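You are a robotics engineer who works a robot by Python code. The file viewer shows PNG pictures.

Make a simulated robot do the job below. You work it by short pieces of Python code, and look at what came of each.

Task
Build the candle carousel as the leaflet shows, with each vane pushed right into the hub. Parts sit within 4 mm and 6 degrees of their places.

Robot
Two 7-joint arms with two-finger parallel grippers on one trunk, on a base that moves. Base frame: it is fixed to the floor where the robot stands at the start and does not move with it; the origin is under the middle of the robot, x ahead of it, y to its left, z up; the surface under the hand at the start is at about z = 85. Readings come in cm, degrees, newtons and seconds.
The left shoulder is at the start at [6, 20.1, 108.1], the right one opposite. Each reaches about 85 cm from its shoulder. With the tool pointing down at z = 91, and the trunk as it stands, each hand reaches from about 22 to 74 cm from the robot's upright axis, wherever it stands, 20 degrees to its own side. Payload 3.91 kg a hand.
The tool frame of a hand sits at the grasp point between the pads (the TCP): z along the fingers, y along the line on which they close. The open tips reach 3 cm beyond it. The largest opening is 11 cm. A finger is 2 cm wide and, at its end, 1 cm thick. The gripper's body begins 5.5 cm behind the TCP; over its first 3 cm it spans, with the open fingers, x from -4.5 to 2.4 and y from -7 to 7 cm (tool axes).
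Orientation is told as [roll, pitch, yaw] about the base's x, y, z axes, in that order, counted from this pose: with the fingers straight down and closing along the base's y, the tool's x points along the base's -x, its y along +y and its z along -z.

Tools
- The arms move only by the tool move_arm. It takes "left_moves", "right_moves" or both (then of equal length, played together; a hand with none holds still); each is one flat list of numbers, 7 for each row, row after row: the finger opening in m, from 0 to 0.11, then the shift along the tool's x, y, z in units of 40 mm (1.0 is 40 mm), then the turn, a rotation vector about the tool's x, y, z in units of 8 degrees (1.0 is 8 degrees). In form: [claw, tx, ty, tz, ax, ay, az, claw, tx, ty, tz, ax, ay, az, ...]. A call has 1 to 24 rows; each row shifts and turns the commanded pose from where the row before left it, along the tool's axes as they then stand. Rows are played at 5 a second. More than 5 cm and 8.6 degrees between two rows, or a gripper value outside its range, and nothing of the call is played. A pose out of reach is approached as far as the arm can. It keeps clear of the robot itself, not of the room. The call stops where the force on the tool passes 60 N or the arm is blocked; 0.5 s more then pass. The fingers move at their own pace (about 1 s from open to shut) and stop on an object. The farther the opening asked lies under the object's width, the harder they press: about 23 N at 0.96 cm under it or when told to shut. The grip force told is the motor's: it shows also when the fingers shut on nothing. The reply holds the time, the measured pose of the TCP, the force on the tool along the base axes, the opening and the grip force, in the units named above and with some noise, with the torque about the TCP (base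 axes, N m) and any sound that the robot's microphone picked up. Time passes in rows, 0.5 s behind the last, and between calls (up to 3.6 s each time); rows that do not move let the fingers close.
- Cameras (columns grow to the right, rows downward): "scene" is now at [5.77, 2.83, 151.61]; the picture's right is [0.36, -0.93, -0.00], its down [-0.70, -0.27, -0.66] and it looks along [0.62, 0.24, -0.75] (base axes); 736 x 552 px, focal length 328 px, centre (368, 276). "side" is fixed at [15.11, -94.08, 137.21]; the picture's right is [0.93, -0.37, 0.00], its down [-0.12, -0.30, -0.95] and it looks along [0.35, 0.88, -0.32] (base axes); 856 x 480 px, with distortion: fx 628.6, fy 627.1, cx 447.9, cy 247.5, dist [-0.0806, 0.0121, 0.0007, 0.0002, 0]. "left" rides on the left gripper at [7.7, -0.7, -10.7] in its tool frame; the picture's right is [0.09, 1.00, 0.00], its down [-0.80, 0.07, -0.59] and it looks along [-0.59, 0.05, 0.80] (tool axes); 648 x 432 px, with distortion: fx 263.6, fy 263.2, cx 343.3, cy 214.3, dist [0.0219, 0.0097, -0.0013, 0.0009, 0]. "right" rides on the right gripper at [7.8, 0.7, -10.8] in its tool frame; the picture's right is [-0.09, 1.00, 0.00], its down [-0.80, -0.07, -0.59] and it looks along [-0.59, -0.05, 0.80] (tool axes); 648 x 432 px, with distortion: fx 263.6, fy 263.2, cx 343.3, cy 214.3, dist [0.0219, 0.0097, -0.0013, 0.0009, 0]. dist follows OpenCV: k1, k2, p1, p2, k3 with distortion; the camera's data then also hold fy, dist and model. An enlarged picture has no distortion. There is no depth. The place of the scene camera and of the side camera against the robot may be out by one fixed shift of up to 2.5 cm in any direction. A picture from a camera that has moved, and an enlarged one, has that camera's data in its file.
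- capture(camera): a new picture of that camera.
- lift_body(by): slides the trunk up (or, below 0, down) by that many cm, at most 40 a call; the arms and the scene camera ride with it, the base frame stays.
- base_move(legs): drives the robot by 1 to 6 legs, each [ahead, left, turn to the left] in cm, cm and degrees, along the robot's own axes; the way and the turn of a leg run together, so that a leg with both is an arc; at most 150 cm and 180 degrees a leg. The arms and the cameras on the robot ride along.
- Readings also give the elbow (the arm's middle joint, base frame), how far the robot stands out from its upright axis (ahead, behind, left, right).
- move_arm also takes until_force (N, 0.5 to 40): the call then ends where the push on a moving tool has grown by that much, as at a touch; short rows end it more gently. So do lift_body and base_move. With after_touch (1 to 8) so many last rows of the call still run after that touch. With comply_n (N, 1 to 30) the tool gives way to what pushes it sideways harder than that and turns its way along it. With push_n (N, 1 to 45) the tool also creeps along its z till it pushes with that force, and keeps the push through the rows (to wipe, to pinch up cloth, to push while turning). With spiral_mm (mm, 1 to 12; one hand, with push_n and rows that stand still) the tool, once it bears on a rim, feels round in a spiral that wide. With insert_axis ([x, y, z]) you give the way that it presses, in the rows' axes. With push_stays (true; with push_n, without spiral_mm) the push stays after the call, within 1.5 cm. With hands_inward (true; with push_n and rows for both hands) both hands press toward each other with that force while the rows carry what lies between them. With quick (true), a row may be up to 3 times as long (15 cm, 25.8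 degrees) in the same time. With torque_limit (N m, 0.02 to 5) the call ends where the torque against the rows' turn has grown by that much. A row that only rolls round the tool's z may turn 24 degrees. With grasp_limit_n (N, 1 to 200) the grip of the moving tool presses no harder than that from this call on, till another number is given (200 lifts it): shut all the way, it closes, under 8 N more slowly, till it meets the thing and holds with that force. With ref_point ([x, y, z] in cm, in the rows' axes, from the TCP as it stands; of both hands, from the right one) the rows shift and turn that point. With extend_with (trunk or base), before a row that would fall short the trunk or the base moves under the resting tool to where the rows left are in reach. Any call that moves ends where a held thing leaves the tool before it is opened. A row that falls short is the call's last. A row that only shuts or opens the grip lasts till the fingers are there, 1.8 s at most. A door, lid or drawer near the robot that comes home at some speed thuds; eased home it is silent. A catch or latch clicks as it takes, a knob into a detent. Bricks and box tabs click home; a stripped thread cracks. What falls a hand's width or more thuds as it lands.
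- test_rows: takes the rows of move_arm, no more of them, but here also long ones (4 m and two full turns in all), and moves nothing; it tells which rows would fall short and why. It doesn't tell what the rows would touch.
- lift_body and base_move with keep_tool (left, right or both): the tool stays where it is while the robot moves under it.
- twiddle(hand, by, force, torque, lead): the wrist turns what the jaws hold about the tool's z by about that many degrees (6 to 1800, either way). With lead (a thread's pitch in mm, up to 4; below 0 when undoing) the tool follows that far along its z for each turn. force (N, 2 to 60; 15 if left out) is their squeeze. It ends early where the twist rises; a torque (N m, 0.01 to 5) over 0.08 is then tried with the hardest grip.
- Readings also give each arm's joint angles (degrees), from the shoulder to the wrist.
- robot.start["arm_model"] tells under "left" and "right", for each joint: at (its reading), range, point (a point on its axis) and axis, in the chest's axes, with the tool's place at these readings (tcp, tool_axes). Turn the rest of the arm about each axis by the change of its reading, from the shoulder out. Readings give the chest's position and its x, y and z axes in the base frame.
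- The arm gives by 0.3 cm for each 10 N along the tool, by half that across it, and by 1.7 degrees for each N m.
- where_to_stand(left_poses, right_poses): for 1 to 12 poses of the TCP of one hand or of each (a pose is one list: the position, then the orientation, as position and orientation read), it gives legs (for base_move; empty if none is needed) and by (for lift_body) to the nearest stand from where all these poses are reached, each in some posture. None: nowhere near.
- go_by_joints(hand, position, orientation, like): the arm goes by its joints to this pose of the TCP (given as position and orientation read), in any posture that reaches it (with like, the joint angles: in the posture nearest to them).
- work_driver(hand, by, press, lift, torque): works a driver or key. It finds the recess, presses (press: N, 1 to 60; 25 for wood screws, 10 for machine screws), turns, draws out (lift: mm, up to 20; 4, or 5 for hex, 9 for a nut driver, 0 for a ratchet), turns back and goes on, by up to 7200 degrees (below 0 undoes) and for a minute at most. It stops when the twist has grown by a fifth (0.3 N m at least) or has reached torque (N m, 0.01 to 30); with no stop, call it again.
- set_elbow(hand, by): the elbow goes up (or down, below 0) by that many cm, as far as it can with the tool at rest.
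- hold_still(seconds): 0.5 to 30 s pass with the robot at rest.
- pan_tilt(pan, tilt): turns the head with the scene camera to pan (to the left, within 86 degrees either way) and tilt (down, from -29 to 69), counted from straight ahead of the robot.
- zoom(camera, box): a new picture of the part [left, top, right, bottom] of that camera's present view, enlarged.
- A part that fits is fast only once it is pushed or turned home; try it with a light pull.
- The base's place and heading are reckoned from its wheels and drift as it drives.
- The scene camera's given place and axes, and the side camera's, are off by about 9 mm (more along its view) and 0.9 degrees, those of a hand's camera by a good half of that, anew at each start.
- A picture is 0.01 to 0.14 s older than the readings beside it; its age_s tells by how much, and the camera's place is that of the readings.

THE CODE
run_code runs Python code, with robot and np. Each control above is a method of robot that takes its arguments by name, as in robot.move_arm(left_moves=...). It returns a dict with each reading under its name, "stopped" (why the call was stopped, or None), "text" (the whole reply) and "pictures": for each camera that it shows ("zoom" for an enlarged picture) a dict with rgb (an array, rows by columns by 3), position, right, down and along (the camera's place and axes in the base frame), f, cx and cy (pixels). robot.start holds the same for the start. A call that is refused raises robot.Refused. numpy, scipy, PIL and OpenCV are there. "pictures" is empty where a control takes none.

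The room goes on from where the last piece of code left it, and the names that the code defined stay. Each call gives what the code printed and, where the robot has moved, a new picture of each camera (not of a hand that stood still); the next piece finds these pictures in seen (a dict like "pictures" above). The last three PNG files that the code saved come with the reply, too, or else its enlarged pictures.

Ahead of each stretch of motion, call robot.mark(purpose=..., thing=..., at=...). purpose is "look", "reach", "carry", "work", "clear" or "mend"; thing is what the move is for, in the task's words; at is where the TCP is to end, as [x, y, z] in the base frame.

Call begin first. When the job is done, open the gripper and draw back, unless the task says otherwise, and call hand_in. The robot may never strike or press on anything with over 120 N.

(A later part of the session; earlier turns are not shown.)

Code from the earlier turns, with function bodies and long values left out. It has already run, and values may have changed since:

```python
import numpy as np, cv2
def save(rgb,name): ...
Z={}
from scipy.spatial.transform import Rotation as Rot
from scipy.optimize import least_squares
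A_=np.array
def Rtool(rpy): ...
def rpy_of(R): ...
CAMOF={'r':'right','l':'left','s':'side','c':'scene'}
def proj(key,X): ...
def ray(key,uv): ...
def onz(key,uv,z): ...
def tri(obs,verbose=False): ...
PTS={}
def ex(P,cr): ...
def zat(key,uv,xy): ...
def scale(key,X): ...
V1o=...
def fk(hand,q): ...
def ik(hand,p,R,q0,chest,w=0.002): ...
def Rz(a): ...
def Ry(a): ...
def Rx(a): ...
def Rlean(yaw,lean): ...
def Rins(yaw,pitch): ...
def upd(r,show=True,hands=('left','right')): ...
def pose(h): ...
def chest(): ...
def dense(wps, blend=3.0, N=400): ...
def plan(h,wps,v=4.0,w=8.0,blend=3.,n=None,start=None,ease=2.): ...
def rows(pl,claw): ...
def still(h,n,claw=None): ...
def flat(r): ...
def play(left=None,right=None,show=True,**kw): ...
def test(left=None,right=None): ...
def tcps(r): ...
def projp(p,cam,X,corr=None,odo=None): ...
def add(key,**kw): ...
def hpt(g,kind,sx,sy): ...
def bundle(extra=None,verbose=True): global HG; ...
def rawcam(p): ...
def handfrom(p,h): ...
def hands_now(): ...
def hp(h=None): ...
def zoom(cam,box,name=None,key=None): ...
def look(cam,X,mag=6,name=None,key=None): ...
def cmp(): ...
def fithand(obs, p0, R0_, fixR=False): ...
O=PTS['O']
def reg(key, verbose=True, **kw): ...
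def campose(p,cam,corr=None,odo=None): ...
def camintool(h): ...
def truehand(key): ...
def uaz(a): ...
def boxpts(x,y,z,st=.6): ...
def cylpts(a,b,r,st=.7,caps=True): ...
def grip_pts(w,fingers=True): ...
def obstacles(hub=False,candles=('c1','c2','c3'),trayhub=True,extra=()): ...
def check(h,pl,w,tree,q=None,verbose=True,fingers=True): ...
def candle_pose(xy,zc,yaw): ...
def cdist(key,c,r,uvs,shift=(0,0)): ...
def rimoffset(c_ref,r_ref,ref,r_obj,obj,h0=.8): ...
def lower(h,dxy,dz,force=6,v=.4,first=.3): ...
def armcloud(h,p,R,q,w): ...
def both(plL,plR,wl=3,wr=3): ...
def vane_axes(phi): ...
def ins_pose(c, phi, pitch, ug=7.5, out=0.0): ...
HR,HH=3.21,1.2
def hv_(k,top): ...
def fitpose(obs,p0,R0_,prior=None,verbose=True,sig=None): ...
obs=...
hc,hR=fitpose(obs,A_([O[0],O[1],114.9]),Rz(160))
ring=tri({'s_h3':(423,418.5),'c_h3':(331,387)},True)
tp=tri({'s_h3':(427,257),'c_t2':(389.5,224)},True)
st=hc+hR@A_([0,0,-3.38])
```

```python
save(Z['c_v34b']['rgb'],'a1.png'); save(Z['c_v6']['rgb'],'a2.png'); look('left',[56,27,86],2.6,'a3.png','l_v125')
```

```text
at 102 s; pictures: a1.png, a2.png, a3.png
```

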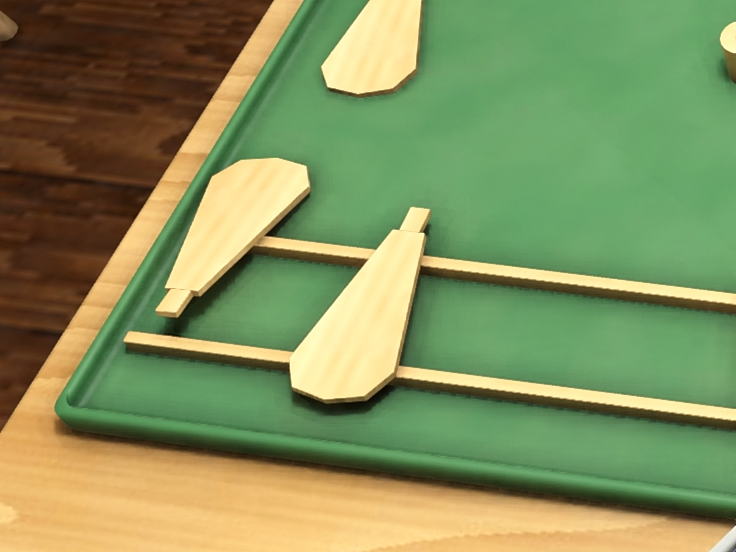

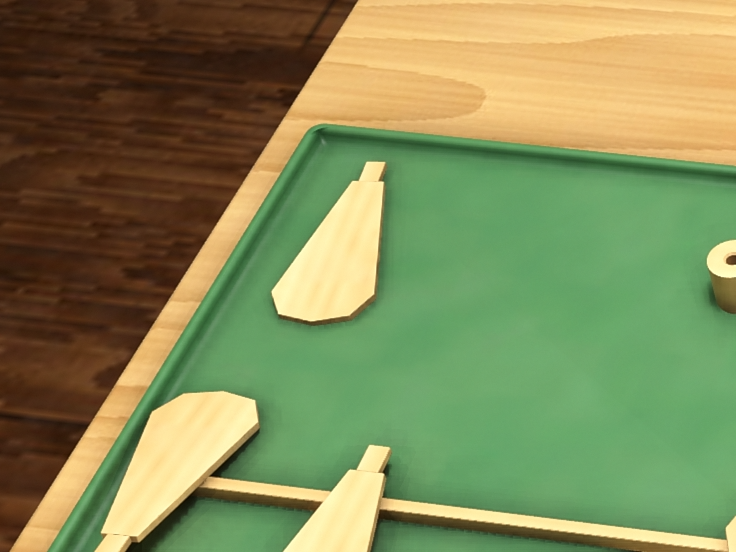

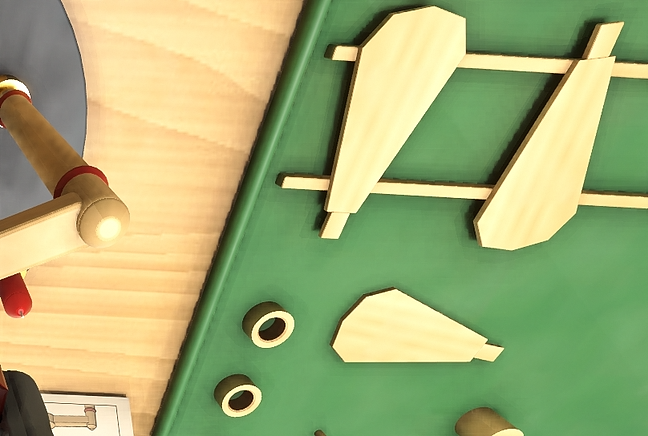

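```python
VM={'t':(-1.39,.5),'s':(0,.78),'w':(7.5,2.47),'c':(8.9,1.72),'tip':(9.3,0)}
def vp(n,s=1,z=.175): return A_([VM[n][0],s*VM[n][1],z])
def vobs(key,pos,neg,tip=None):
    o=[]
    for s,L in ((1,pos),(-1,neg)):
        for n,uv in zip('tswc',L):
            if uv is not None: o.append((key,vp(n,s),uv))
    if tip: o.append((key,vp('tip'),tip))
    return o
VO={}
VO[1]=sum([vobs(k,[V1o[n][k] for n in ('tr','sr','wr','cr')],[V1o[n][k] for n in ('tl','sl','wl','cl')],V1o['tip'][k]) for k in ('c_v12','l_v12','s_v1')],[])
VO[2]=vobs('c_v12',[(141,406),(135,361),(100,147),(134,105)],[(179,406),(195,360),(280,146),(255,105)],(195,96))+vobs('l_v12',[(386,44),(404,78),(501,227),(493,261)],[(359,50),(364,87),(388,257),(418,279)],(459,277))
VO[3]=vobs('c_v34b',[(431,209),(425,233),(395,373),(366,398)],[(411,208),(393,230),(290,357),(292,386)],(324,400))+vobs('c_v34',[(560,143),(552,181),(507,392),(456,433)],[(527,141),(498,175),(328,370),(333,417)],(385,436))+vobs('l_tray1',[None,None,(276,113),(287,90)],[None,None,(355,103),(345,83)],(315,81))
VO[4]=vobs('c_v34b',[(156,311),(165,289),(212,176),(242,159)],[(178,313),(196,292),(310,187),(307,166)],(277,158))+vobs('c_v34',[(104,296),(119,262),(190,97),(240,72)],[(137,299),(170,267),(356,112),(350,80)],(301,69))+vobs('l_tray1',[(469,113),(469,133),(468,218),(452,235)],[(451,114),(440,134),(392,229),(402,242)],(425,243))
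VO[5]=vobs('c_hub2',[(176,356),(213,358),(419,371),(445,396)],[(165,376),(196,390),(369,472),(414,466)],(440,433))+vobs('l_v12',[(565,386),(533,390),(371,412),(342,399)],[(566,369),(535,362),(368,329),(340,341)],(332,370))
VO[6]=vobs('c_v6',[(385,162),(384,181),(375,295),(349,316)],[(367,162),(353,181),(272,292),(279,317)],(311,321))+vobs('l_v6',[(347,371),(347,347),(346,199),(371,166)],[(365,371),(377,347),(456,196),(449,164)],(412,155))
VP={}
for i,(p0,yw) in {1:([56,24,86.8],192),2:([47,30,86.8],12),3:([50,50,86.8],192),4:([42,58,86.8],0),5:([61,38,86],-80),6:([64,63,86],192)}.items():
    VP[i]=fitpose(VO[i],A_(p0,float),Rz(yw),prior=[50,50,50,1,1,100],verbose=False)
    p,R=VP[i]; e=np.concatenate([proj(k,p+R@X)[0]-uv for k,X,uv in VO[i]])
    print(i,p,Rot.from_matrix(R).as_euler('xyz',degrees=True),'grip',p+R@A_([7.5,0,0]),'rms',e.std().round(2))
p,R=VP[4]
print('rim near V4',[R.T@(onz('c_v34b',uv,86.65)-p) for uv in [(213,163),(200,182),(170,232)]], 'rail',[R.T@(onz('c_v34b',uv,86.65)-p) for uv in [(263,237),(255,246)]])
for i,key,uvs in ((1,'c_v12',[(592,397),(592,417),(402,376),(402,394),(633,401)]),(2,'c_v12',[(102,163),(104,180),(267,182),(262,198)]),(3,'c_v34b',[(291,352),(290,362),(398,366),(395,376)])):
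    p,R=VP[i]; print(i,'rail',[R.T@(onz(key,uv,86.65)-p) for uv in uvs])
```

```text
1 [55.8  24.25 86.87] [   0.23    0.4  -167.51] grip [48.48 22.63 86.82] rms 1.1
2 [46.56 31.26 86.56] [ 0.32 -1.04 21.64] grip [53.53 34.02 86.7 ] rms 1.25
3 [49.6  52.36 86.89] [  -0.89    0.61 -167.88] grip [42.27 50.79 86.81] rms 1.12
4 [42.73 59.73 87.51] [ 0.67  9.41 14.11] grip [49.9  61.54 86.29] rms 1.11
5 [60.9  38.58 85.99] [  0.     0.84 -86.02] grip [61.42 31.1  85.88] rms 0.9
6 [65.38 63.95 86.04] [   0.27    0.55 -161.01] grip [58.29 61.51 85.97] rms 1.43
rim near V4 [array([8.2 , 2.69, 0.45]), array([7.  , 2.79, 0.25]), array([ 3.96,  2.85, -0.25])] rail [array([ 4.17, -1.72, -0.16]), array([ 3.63, -1.57, -0.26])]
1 rail [array([ 7.03,  2.44, -0.19]), array([ 7.66,  2.54, -0.18]), array([ 7.05, -2.6 , -0.16]), array([ 7.62, -2.48, -0.16]), array([ 7.  ,  3.51, -0.19])]
2 rail [array([ 7.02,  2.43, -0.05]), array([ 6.4 ,  2.31, -0.04]), array([ 6.23, -2.21, -0.01]), array([ 5.65, -2.12, -0.  ])]
3 rail [array([ 6.97, -2.82, -0.21]), array([ 7.48, -2.63, -0.2 ]), array([ 6.96,  2.3 , -0.13]), array([ 7.48,  2.38, -0.12])]
at 102 s; pictures: none, as the robot has not moved
```

```python
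PITCH=24.
XG=A_([.76,0,2.91])
def RV2T(pitch=PITCH):   # tool axes in the vane's frame (u,v,n)
    c,s=np.cos(np.radians(pitch)),np.sin(np.radians(pitch))
    x=A_([c,0,-s]); z=A_([-s,0,-c]); return np.stack([x,np.cross(z,x),z],1)
def vane_grasp(p,R,pitch=PITCH,ug=7.5):
    Rt=R@RV2T(pitch); return p+R@A_([ug,0,0])-Rt@XG,Rt
def level(R): return Rz(np.degrees(np.arctan2(R[1,0],R[0,0])))
gp,gR=vane_grasp(VP[1][0],level(VP[1][1])); print(gp,rpy_of(gR))
p,R=pose('left')
HUB=A_([59.64,-.85,111.85])
hubpts=np.concatenate([cylpts(HUB-[0,0,1.2],HUB+[0,0,1.2],3.2,.4),cylpts(HUB,HUB+[0,0,3.3],.9,.4)])
T=obstacles(candles=('A','C','E'),trayhub=False,extra=[hubpts])
pre=gp+[0,.2,2.8]
plL=plan('left',[(p+[0,0,1.0]+7*uaz(190),R),([47,14,107],Rlean(12,14)),(pre+[0,0,4],gR),(pre,gR)],v=3.6,blend=2.5)
hold=HUB+[0,0,4.4]
plR=plan('right',[(hold+[0,-3,4],Rlean(156,0)),(hold+[0,0,3.2],Rlean(156,0))],v=3.,blend=2); plR=[plR[0]]*5+plR
check('left',plL,7.2,T); check('right',plR,3,T); both(plL,plR,7,3)
Lr=rows(plL,np.interp(np.arange(len(plL)-1),[4,8],[7.2,6.4])); Rr=rows(plR,3.0); test(Lr,Rr)
```

```text
[48.   22.53 89.84] [ -0.   -24.    12.49]
left hand gap [ 0.3  0.2  0.9  2.8  3.1  3.9  3.3  4.3  6.2  7.2  7.7  9.5 11.1 11.3 10.9] arm gap 14.1 low 89.5 ik 0.01 q [-37.  45. -47. 130. -29. -10.  44.]
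right hand gap [15.6 15.6 15.6 15.6 15.6 15.6 15.1 13.9 11.3  8.7  6.3  4.5  2.7  1.9  1.5  1.4] arm gap 19.1 low 115.7 ik 0.0 q [ -11.   48.   40.   58.  -43.   96. -111.]
arms gap [ 7.1  7.1  7.1  8.  11.1 14.3 17.  18.5 19.4 20.1 20.9 22.1 22.6 20.7 19.3 19. ]
15 rows; every row is in reach
at 102 s; pictures: scene, side
```

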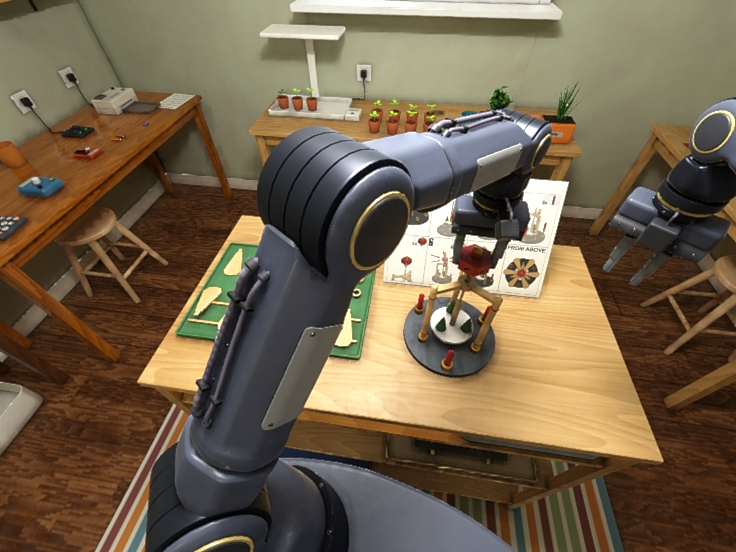

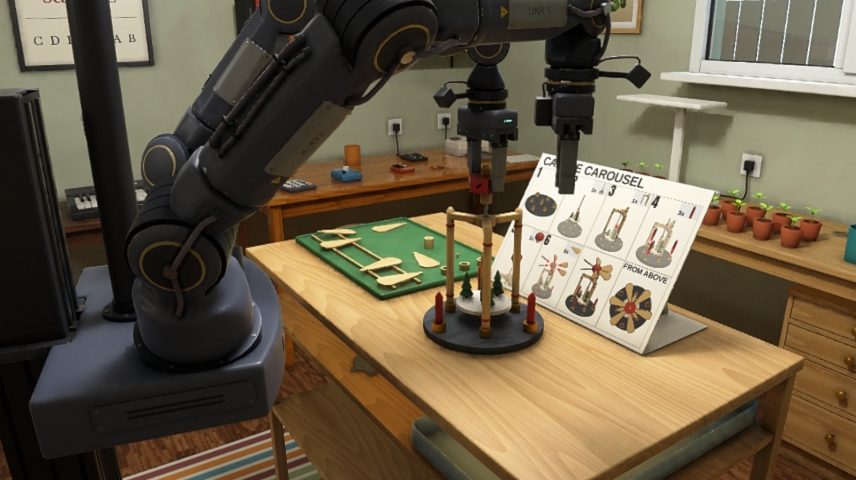

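```python
p,R=pose('left')
robot.mark(purpose="clear",thing="hub",at=list(p+[0,0,1.0]+7*uaz(190)))
r=play(rows(plan('left',[(p+[0,0,.85],R)],v=.45,ease=0),0)+still('left',1,7.2))
p,R=pose('left')
plL=plan('left',[(p+[0,0,1.0]+7*uaz(190),R),([47,14,107],Rlean(12,14)),(pre+[0,0,4],gR),(pre,gR)],v=3.6,blend=2.5)
plR=plan('right',[(hold+[0,-3,4],Rlean(156,0)),(hold+[0,0,3.2],Rlean(156,0))],v=3.,blend=2); plR=[plR[0]]*5+plR
Lr=rows(plL,np.interp(np.arange(len(plL)-1),[4,8],[7.2,6.4])); Rr=rows(plR,3.0)
robot.mark(purpose="reach",thing="first vane and the hub's knob",at=list(gp))
r=play(Lr+still('left',2,6.4),Rr); cmp()
look('left',VP[1][0]+VP[1][1]@A_([4.5,0,0]),2.6,'a1.png','l_v1a'); look('right',HUB+[0,0,2],3,'a2.png','r_h6'); look('side',HUB+[0,0,1],7,'a3.png','s_h6'); look('scene',HUB+[0,0,1],6,None,'c_h6')
```

```text
t 103.3 stopped None
 left p [ 59.58  -0.6  114.28] o [-0.2  0.   9.9] F [ 0.7 -0.2 -0.1] M [0.   0.01 0.01] w 7.18 g 0.0 q [-40.  49. -23.  62.  -1.  79.  34.]
  * left joints allow a turn about the tool's z of: [230.0, -160.0]
 chest [  6.21  -0.22 114.24]
t 107.3 stopped None
 left p [47.9  22.68 92.53] o [  0.2 -24.2  12.2] F [-0.3 -0.1 -1.1] M [-0.01 -0.04  0.02] w 6.36 g 0.1 q [-35.  46. -46. 130. -29. -11.  44.]
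 right p [ 59.76  -0.93 119.45] o [ -0.3  -0.2 155.9] F [-0.1  0.2 -0.3] M [-0.01 -0.03  0.02] w 3.02 g 0.0 q [ -13.   50.   38.   56.  -43.   96. -112.]
  * left joints allow a turn about the tool's z of: [290.0, -240.0]
  * right joints allow a turn about the tool's z of: [310.0, -60.0]
 chest [  6.15  -0.07 114.2 ]
left cam-derived [48.   22.81 92.59] [  0.26 -23.96  12.37] minus reading [0.1  0.13 0.06]
right cam-derived [ 59.63  -0.89 119.42] [ -0.07  -0.05 155.96] minus reading [-0.13  0.04 -0.03]
at 107 s; pictures: scene, right, left, side, a1.png, a2.png, a3.png
```

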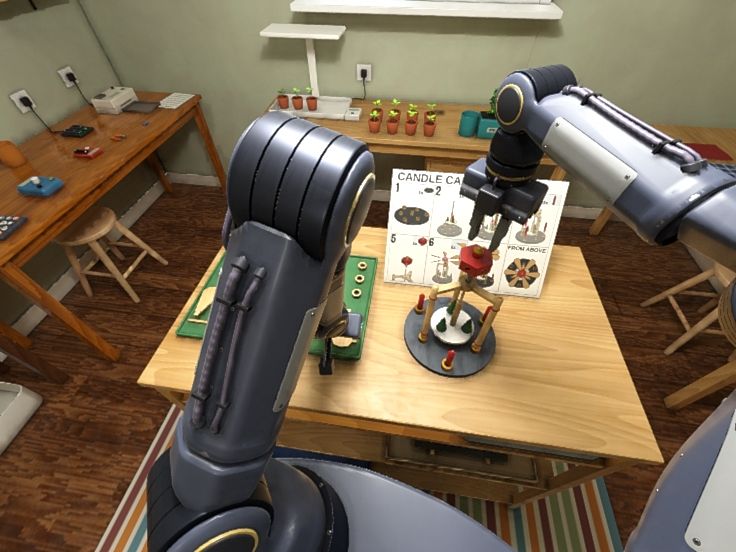

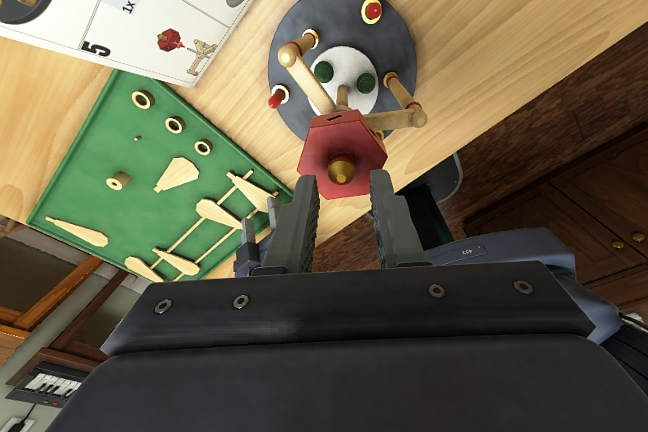

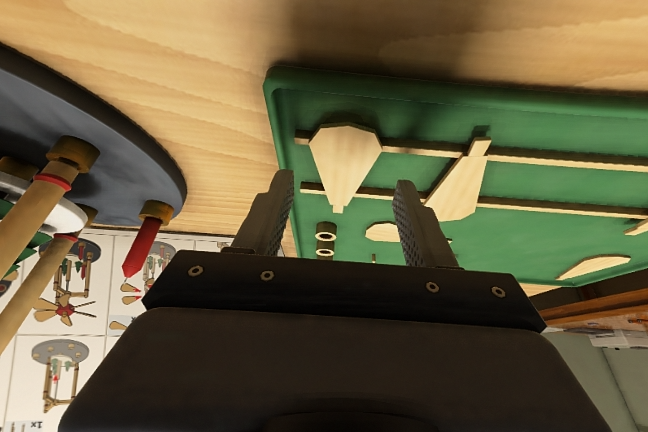

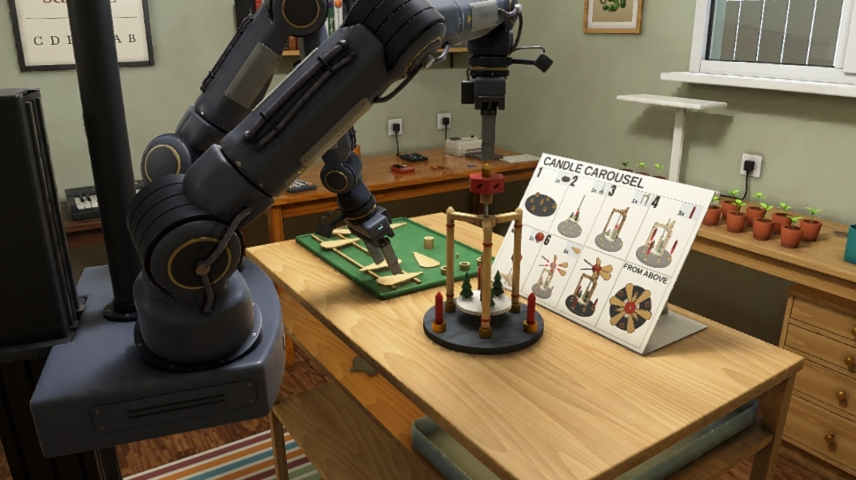

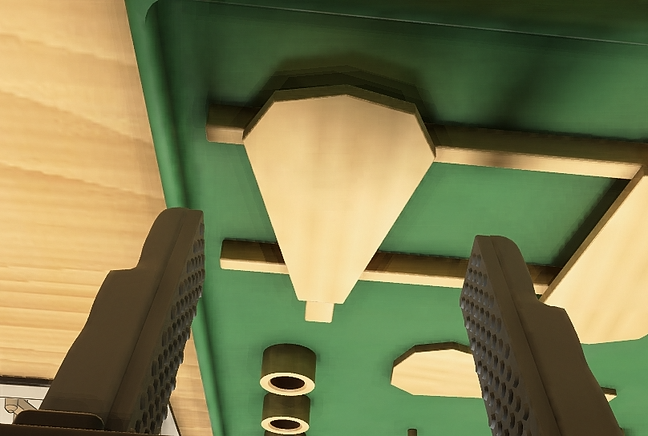

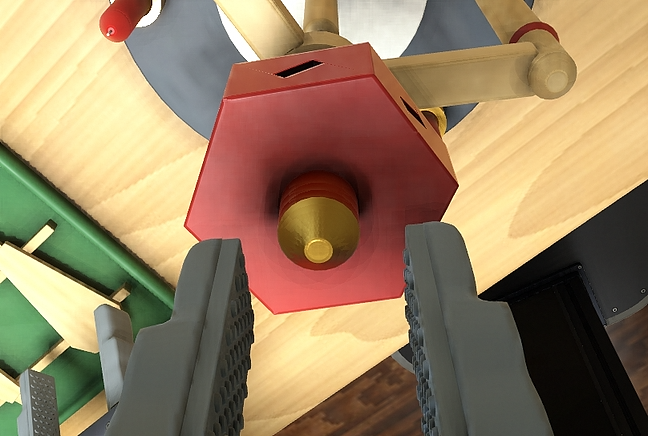

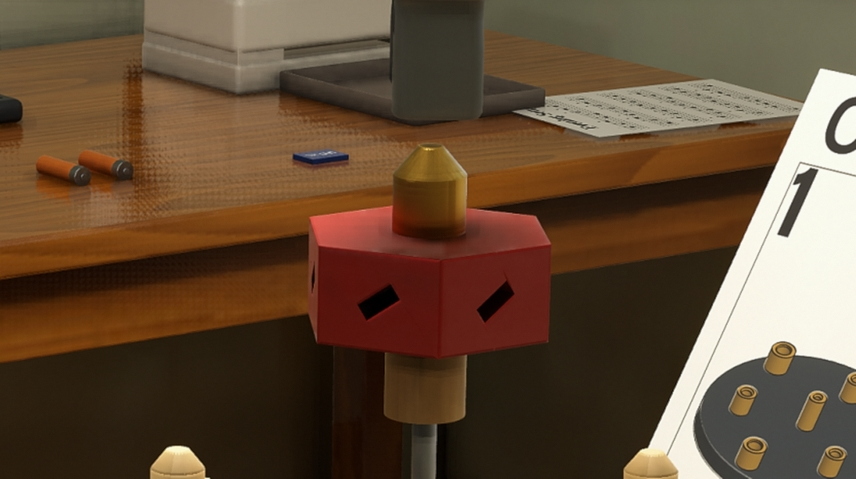

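```python
from scipy.ndimage import map_coordinates, gaussian_filter
def prism_edges(poly,z0,z1):
    poly=A_(poly,float); n=len(poly); E=[]; nr=[]
    for i in range(n):
        d=poly[(i+1)%n]-poly[i]; nr.append(A_([d[1],-d[0],0])/np.linalg.norm(d))
    for i in range(n):
        a,b=poly[i],poly[(i+1)%n]
        E.append((A_([*a,z1]),A_([*b,z1]),[A_([0,0,1.]),nr[i]])); E.append((A_([*a,z0]),A_([*b,z0]),[A_([0,0,-1.]),nr[i]]))
        E.append((A_([*a,z0]),A_([*a,z1]),[nr[i],nr[i-1]]))
    return E
SLW,SLT=.54,.215
def slot_corners(k,w=None,t=None):
    u,v,n=vane_axes(60*k); c=HR*np.cos(np.pi/6)*u; w=w or SLW; t=t or SLT
    return [c+a*w*v+b*t*n for a,b in ((1,1),(-1,1),(-1,-1),(1,-1))]
def hub_edges():
    E=prism_edges([hv_(k,1)[:2] for k in range(6)],-HH,HH)
    for k in range(6):
        q=slot_corners(k)
        for i in range(4): E.append((q[i],q[(i+1)%4],[uaz(60*k)]))
    return E
TH=.18
def vane_edges():
    blade=[(0,-.78),(7.5,-2.47),(8.9,-1.72),(9.3,0),(8.9,1.72),(7.5,2.47),(0,.78)]
    return prism_edges(blade,-TH,TH)+[e for e in prism_edges([(-1.39,-.5),(0,-.5),(0,.5),(-1.39,.5)],-TH,TH) if min(e[0][0],e[1][0])<-.1]
def visible(key,p,R,E,th=.05):
    C,_=campose(Z[key],CAMOF[key[0]]); Cl=R.T@(C-p); out=[]
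    for a,b,ns in E:
        d=Cl-(a+b)/2; d/=np.linalg.norm(d)
        if max(n@d for n in ns)>th: out.append((a,b))
    return out
def edgeobs(key,p,R,E,srch=4,step=5,thr=6):
    img=Z[key].setdefault('sm',gaussian_filter(Z[key]['rgb'].astype(float),(.8,.8,0))); H,W=img.shape[:2]; out=[]
    for a,b in visible(key,p,R,E):
        ua,ub=proj(key,[p+R@a,p+R@b]); L=np.linalg.norm(ub-ua)
        if L<8: continue
        t=(ub-ua)/L; nn=A_([t[1],-t[0]]); m=max(1,int((L-6)/step))
        for s in (3+(np.arange(m)+.5)*(L-6)/m)/L:
            X=a+s*(b-a); uv=proj(key,p+R@X)[0]
            if not(srch+3<uv[0]<W-srch-3 and srch+3<uv[1]<H-srch-3): continue
            o=np.arange(-srch-1,srch+1.01,.25); prof=0
            for dt in (-1.5,0,1.5):
                P=uv+dt*t+np.outer(o,nn)-.5
                prof=prof+np.stack([map_coordinates(img[...,c],[P[:,1],P[:,0]],order=1) for c in range(3)],1)/3
            g=np.linalg.norm(prof[4:]-prof[:-4],axis=1); oo=o[2:-2]; i=np.argmax(g*np.exp(-.5*(oo/(srch*1.2))**2))
            if g[i]<thr or i<2 or i>len(g)-3: continue
            w=g[i-2:i+3]-g[i-2:i+3].min()+1e-6; off=(w@oo[i-2:i+3])/w.sum()
            out.append((X,uv+off*nn,nn,min(1,g[i]/20)))
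    return out
def edgefit(keys,p,R,E,prior=(5,5,5,10,10,10),srch=(5,3,2),verbose=True,free=()):
    # free: pictures that get a 2D shift of their own
    p0,R00=p.copy(),R.copy(); x=np.zeros(6)
    for sr in srch:
        ob={k:edgeobs(k,p,R,E,sr) for k in keys}; ob={k:[A_([o[i] for o in v]) for i in range(4)] for k,v in ob.items() if v}
        def f(x):
            Rr=Rot.from_rotvec(np.radians(x[3:])).as_matrix()@R00; pp=p0+x[:3]
            return np.concatenate([((proj(k,pp+X@Rr.T)-uv)*nn).sum(1)*w for k,(X,uv,nn,w) in ob.items()]+[x/A_(prior)])
        s=least_squares(f,x,loss='cauchy',f_scale=.7); x=s.x; p=p0+x[:3]; R=Rot.from_rotvec(np.radians(x[3:])).as_matrix()@R00
    if verbose: print('edgefit p',p,'rpy',Rot.from_matrix(R).as_euler('xyz',degrees=True),'n',len(s.fun)-6,'med',np.median(np.abs(s.fun[:-6])).round(2))
    return p,R
def overlay(key,items,name,box=None,up=1):
    img=Z[key]['rgb'].astype(np.uint8)
    if box is None: box=(0,0,img.shape[1],img.shape[0])
    box=[int(round(b)) for b in box]; box=[max(0,box[0]),max(0,box[1]),min(img.shape[1],box[2]),min(img.shape[0],box[3])]
    img=cv2.resize(img[box[1]:box[3],box[0]:box[2]],None,fx=up,fy=up,interpolation=cv2.INTER_CUBIC).copy()
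    for p,R,E,col in items:
        for a,b in visible(key,p,R,E):
            q=((proj(key,[p+R@a,p+R@b])-box[:2])*up-.5)*16
            cv2.line(img,tuple(np.round(q[0]).astype(int).tolist()),tuple(np.round(q[1]).astype(int).tolist()),col,1,cv2.LINE_AA,4)
    if name: save(img,name)
    return img
HE,VE=hub_edges(),vane_edges()
obs=[('s_h6',hv_(k,t),uv) for k,t,uv in ((0,1,(319,247)),(1,1,(441,261)),(2,1,(551,244)),(3,1,(536,216)),(5,1,(309,217)),(0,0,(318,344)),(1,0,(439,358)),(2,0,(549,341)))]
hc,hR=fitpose(obs,HUB,Rz(159),prior=[.1,.1,1,2,2,10])
hc,hR=edgefit(['s_h6','c_h6'],hc,hR,HE)
obs=[('r_h6',hv_(k,t),uv) for k,t,uv in ((2,1,(375,74)),(3,1,(223,99)),(1,1,(458,185)),(4,1,(185,228)),(5,1,(274,314)),(2,0,(370,42)),(3,0,(233,64)))]+[('r_h6',[0,0,3.33],(318,250))]
a,b=fitpose(obs,hc,hR,prior=[1,1,.1,.5,.5,5]); a,b=edgefit(['r_h6'],a,b,HE,prior=[1,1,.1,.5,.5,5])
pt,Rt=truehand('r_h6'); kn=a+b@A_([0,0,1.9]); print('knob in right tool',Rt.T@(kn-pt))
ob=vobs('l_v1a',[(305,321),(298,300),(243,141),(272,101)],[(332,323),(344,304),(436,157),(415,115)],(345,95))
vp1,vR1=fitpose(ob,VP[1][0],level(VP[1][1]),prior=[1,1,.2,.3,.3,5]); vp1,vR1=edgefit(['l_v1a'],vp1,vR1,VE,prior=[1,1,.2,.3,.3,5])
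overlay('l_v1a',[(vp1,vR1,VE,(255,0,0))],'a1.png',(180,60,480,340),2.5); overlay('c_h6',[(hc,hR,HE,(0,255,255))],'a2.png',(220,150,520,430),2.5); overlay('s_h6',[(hc,hR,HE,(0,255,255))],'a3.png',(280,130,580,430),2.5);
```

```text
p [ 59.68  -0.86 111.89] rpy [ -0.18   0.41 159.65] res [-0.3 -0.7  0.2 -1.  -0.1 -0.2 -0.4 -0.8  1.   0.5 -0.1  0.2  0.4  1.3 -0.7  0.7]
edgefit p [ 59.64  -0.91 111.9 ] rpy [ -0.14   0.07 160.04] n 429 med 0.29
p [ 59.63  -0.71 111.94] rpy [ -0.07  -0.05 159.85] res [-1.4  0.1  0.5 -0.6  0.5  0.3 -0.6 -2.3  0.5  0.1 -1.7 -0.   0.6  0.3  0.8  1. ]
edgefit p [ 59.67  -0.72 112.05] rpy [ -0.24  -0.02 159.78] n 219 med 0.18
knob in right tool [-0.02 -0.15  5.47]
p [55.73 24.46 86.87] rpy [  -0.06    0.07 -167.26] res [ 0.1 -0.3  0.8  0.4 -0.6  0.3 -0.1  0.3  0.2 -0.2 -0.8 -0.2 -1.3  0.9  0.7 -0.8  0.7 -0.3]
edgefit p [55.75 24.45 86.86] rpy [  -0.03    0.08 -167.49] n 166 med 0.13
at 107 s; pictures: a1.png, a2.png, a3.png
```

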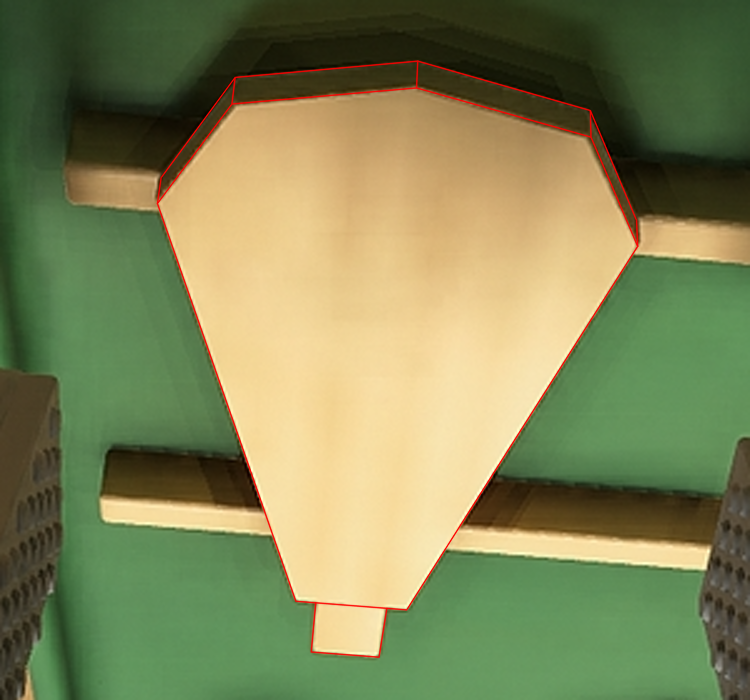

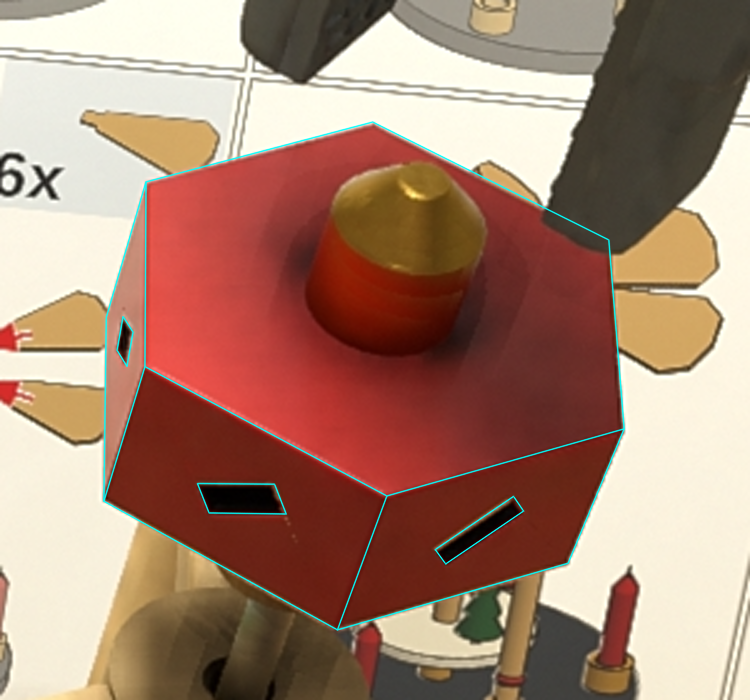

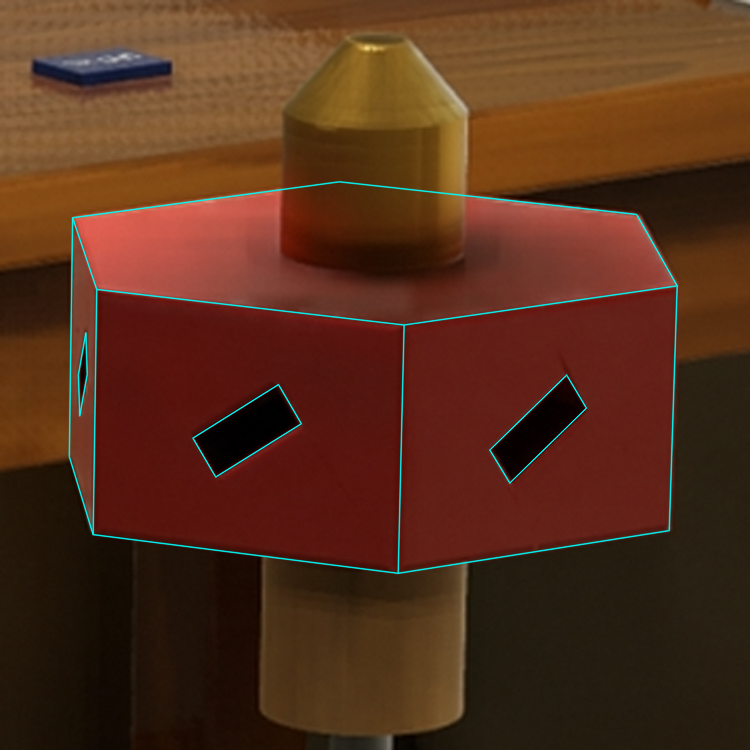

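```python
def rel_target(h,cur,tgt):
    # carries a wanted change of the true pose over to the reading
    p,R=pose(h); return p+(tgt[0]-cur[0]), tgt[1]@cur[1].T@R
def vane_down(key,vp_,vR_,right=None,w=6.4,force=2.5):
    cur=truehand(key); g=vane_grasp(vp_,vR_); p,R=rel_target('left',cur,g); print('move',g[0]-cur[0],np.degrees(Rot.from_matrix(g[1]@cur[1].T).as_rotvec()))
    pl=plan('left',[(p+[0,0,1.2],R),(p+[0,0,.55],R)],v=1.,blend=.4,ease=1)
    r=play(rows(pl,w),right,show=False); st=pl[-1]
    r=play(rows(plan('left',[(p+[0,0,-.5],R)],v=.2,ease=0,start=st),w),until_force=force)
    print('height over plan',(pose('left')[0]-p).round(2)); return r
p,R=pose('right'); d=Rt@A_([-.02,-.15,0])
plR=plan('right',[(p+d+[0,0,-.8],R),(p+d+[0,0,-3.05],R)],v=1.,blend=.4,ease=1)
r=vane_down('l_v1a',vp1,level(vR1),rows(plR,3.0))
look('left',vp1+vR1@A_([4.5,0,0]),2.2,'a1.png','l_v1b'); look('side',vp1+vR1@A_([6,0,0.5]),8,'a2.png','s_v1b'); look('side',HUB+[0,0,1],7,'a3.png','s_h7')
```

```text
move [-0.04 -0.09 -2.76] [-0.22 -0.09  0.04]
t 110.3 stopped stopped in row 5 (left hand): the force on the tool changed by as much as was asked; the commanded pose now lies on the row's line, as far along as the tool got
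 left p [47.9  22.59 89.69] o [ -0.3 -24.1  12.5] F [-0.5  0.7  0.7] M [0.02 0.01 0.02] w 6.36 g 0.1 q [-32.  52. -45. 129. -27. -17.  44.]
  * left joints allow a turn about the tool's z of: [290.0, -300.0]
  * stopped in row 5 (left hand): the force on the tool changed by as much as was asked; the commanded pose now lies on the row's line, as far along as the tool got
 chest [  6.16  -0.07 114.2 ]
height over plan [ 0.04  0.   -0.08]
at 110 s; pictures: scene, right, left, side, a1.png, a2.png, a3.png
```

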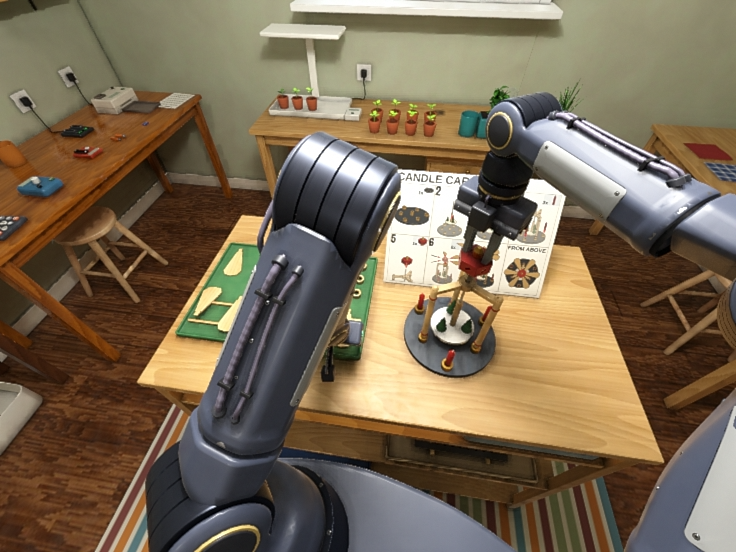

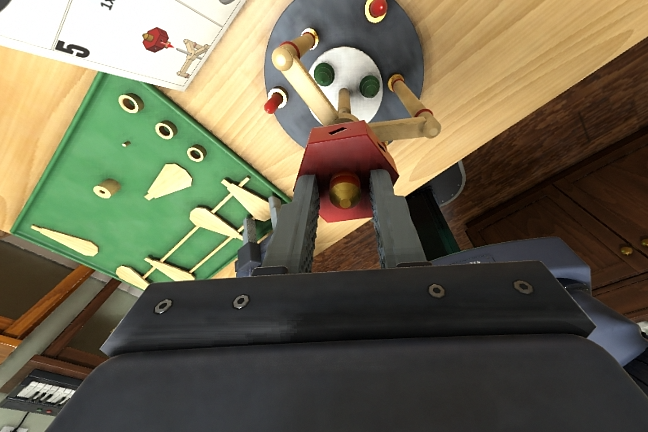

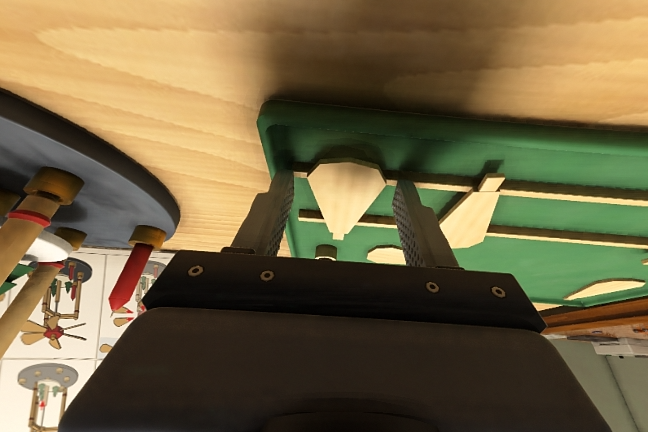

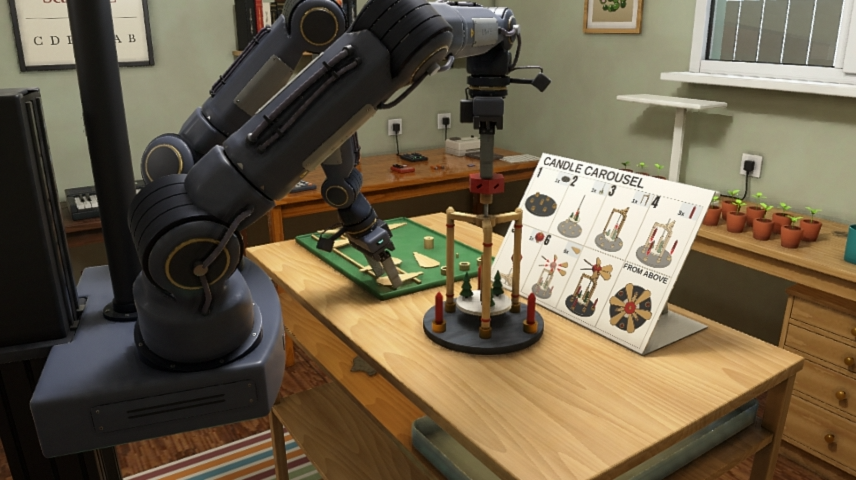

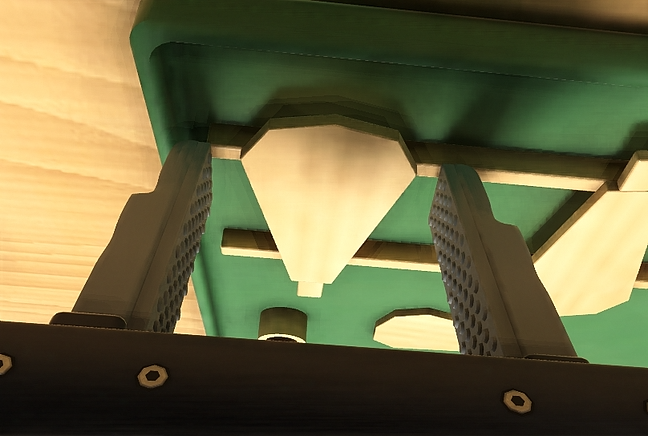

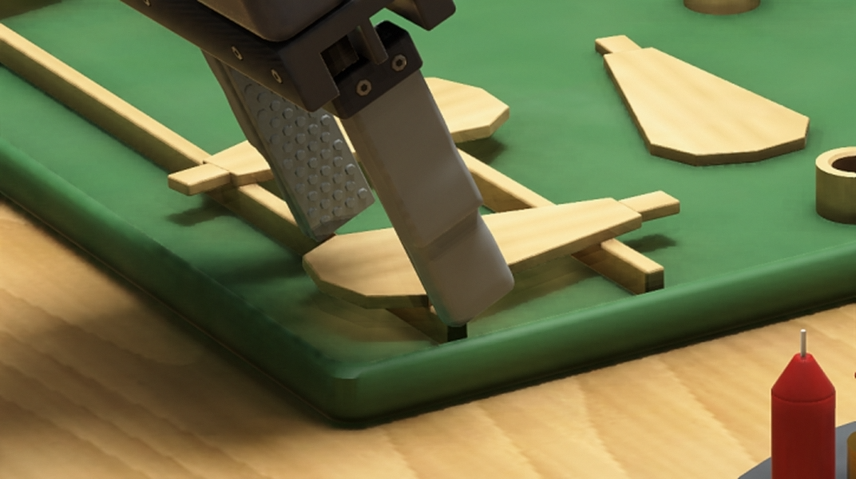

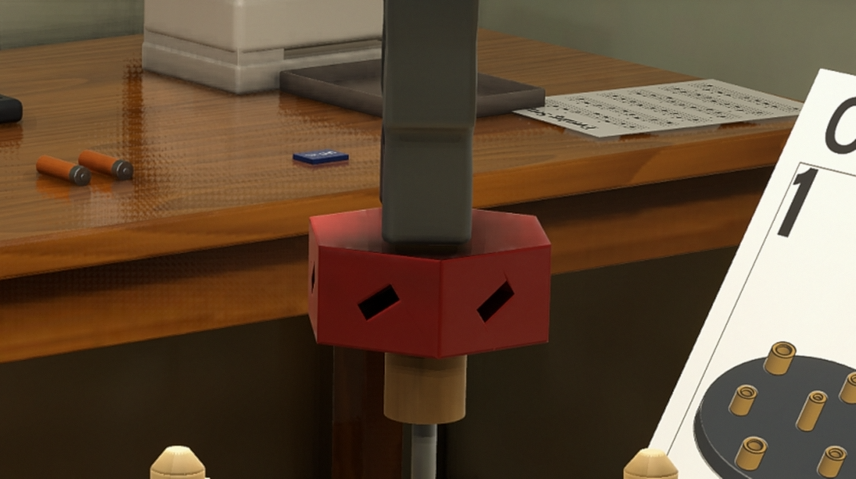

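```python
r=play(still('left',2,0))
look('left',vp1+vR1@A_([4.5,0,0]),2.2,'a1.png','l_v1c'); look('side',vp1+vR1@A_([6,0,0.5]),8,'a2.png','s_v1c')
def vane_nominal(h):
    p,R=h; Rv=R@RV2T().T; return p+R@XG-Rv@A_([7.5,0,0]),Rv
a,b=vane_nominal(hp('left')); a,b=edgefit(['l_v1c'],a,b,VE,srch=(8,4,2),prior=[.5,.5,.5,3,3,3])
pt,Rt=hp('left'); print('vertex in tool',Rt.T@(a+b@A_([7.5,0,0])-pt),'turn',np.degrees(Rot.from_matrix((Rt@RV2T().T).T@b).as_rotvec()))
overlay('l_v1c',[(a,b,VE,(255,0,0))],'a1.png',(180,60,480,340),2.5);
```

```text
t 111.4 stopped None
 left p [47.91 22.59 89.7 ] o [ -0.5 -24.   12.7] F [0.4 0.5 0.8] M [0.03 0.01 0.  ] w 4.85 g 23.0 q [-32.  52. -44. 129. -27. -16.  44.]
  * left_mean force: [-0.05, -0.09, 0.65]
  * right_mean force: [-0.04, 0.03, -0.14]
  * left joints allow a turn about the tool's z of: [290.0, -300.0]
 chest [  6.16  -0.07 114.21]
edgefit p [55.94 24.34 86.82] rpy [   0.17    0.32 -167.82] n 135 med 0.19
vertex in tool [0.75 0.02 2.92] turn [-0.15  0.41 -0.27]
at 111 s; pictures: scene, left, side, a2.png, a1.png
```

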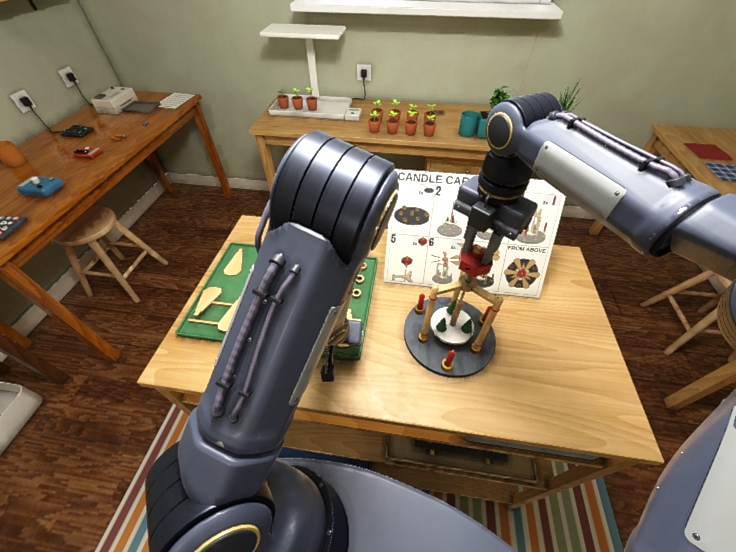

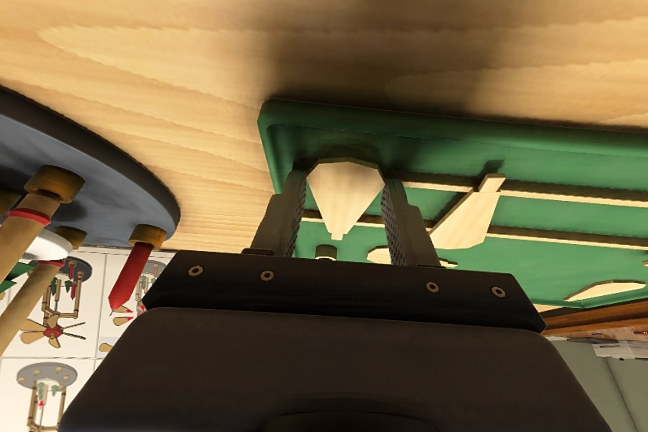

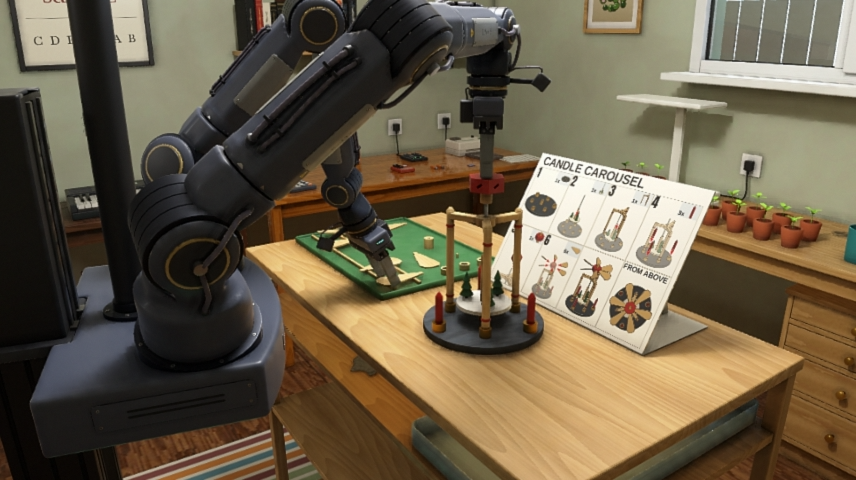

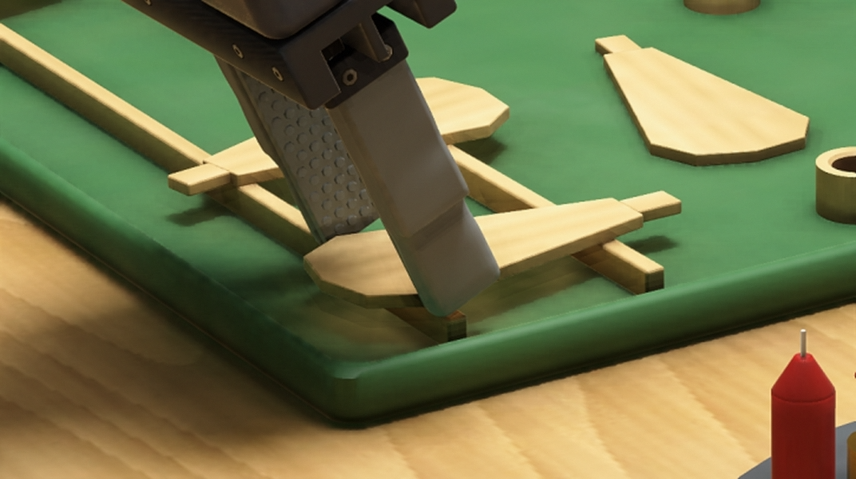

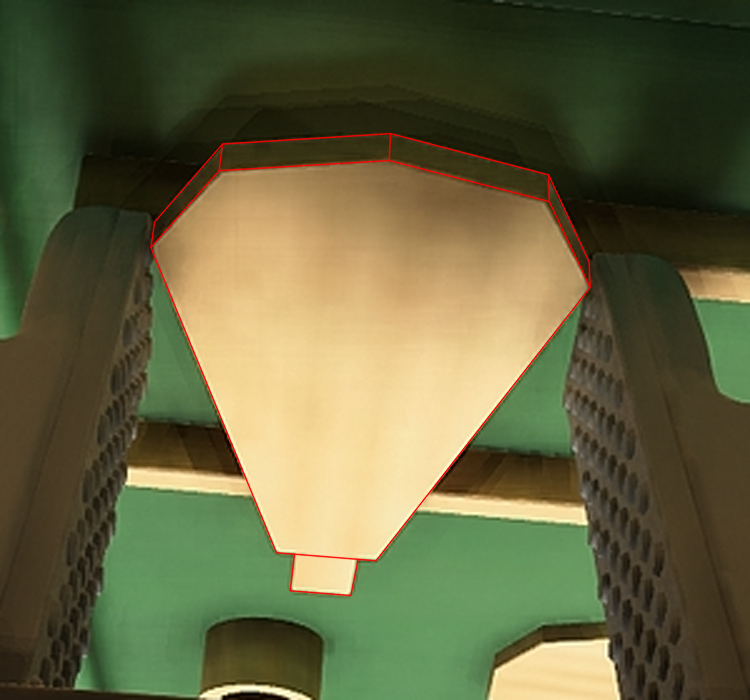

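```python
p,R=pose('left')
def vane_at(hc,phi,out):
    u,v,n=vane_axes(phi); return hc+(HR*np.cos(np.pi/6)+out)*u,np.stack([u,v,n],1)
def inhand(key,guess=None,srch=(8,4,2)):
    h=truehand(key); a,b=vane_nominal(h) if guess is None else (h[0]+h[1]@guess[0],h[1]@guess[1])
    a,b=edgefit([key],a,b,VE,srch=srch,prior=[.5,.5,.5,4,4,4]); pt,Rt=h
    print('vertex in tool',Rt.T@(a+b@A_([7.5,0,0])-pt),'turn',np.degrees(Rot.from_matrix((Rt@RV2T().T).T@b).as_rotvec()))
    return (a,b),(Rt.T@(a-pt),Rt.T@b)
ip,iR=vane_grasp(*vane_at(hc,160,2.4)); print(ip,rpy_of(iR))
robot.mark(purpose="carry",thing="first vane",at=list(ip))
r=play(rows(plan('left',[(p+[0,0,3.5],R)],v=1.5),0))
look('left',vp1+vR1@A_([4.5,0,3.5]),2.2,None,'l_v1d'); look('side',vp1+vR1@A_([5,0,2.5]),8,'a2.png','s_v1d')
(a,b),IH=inhand('l_v1d'); overlay('l_v1d',[(a,b,VE,(255,0,0))],'a1.png',(180,60,480,340),2.5);
```

```text
[ 47.84   5.2  114.33] [-37.47 -19.46  -5.67]
t 112.7 stopped None
 left p [48.05 22.63 93.3 ] o [ -0.5 -24.   12.7] F [-0.1  0.4 -0.8] M [0.   0.01 0.  ] w 4.87 g 23.2 q [-35.  44. -45. 130. -29.  -9.  43.]
  * left joints allow a turn about the tool's z of: [290.0, -240.0]
 chest [  6.15  -0.07 114.2 ]
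edgefit p [55.76 24.25 90.35] rpy [   0.34    0.19 -167.78] n 133 med 0.14
vertex in tool [0.76 0.02 2.91] turn [-0.02  0.35 -0.27]
at 113 s; pictures: scene, left, side, a2.png, a1.png
```

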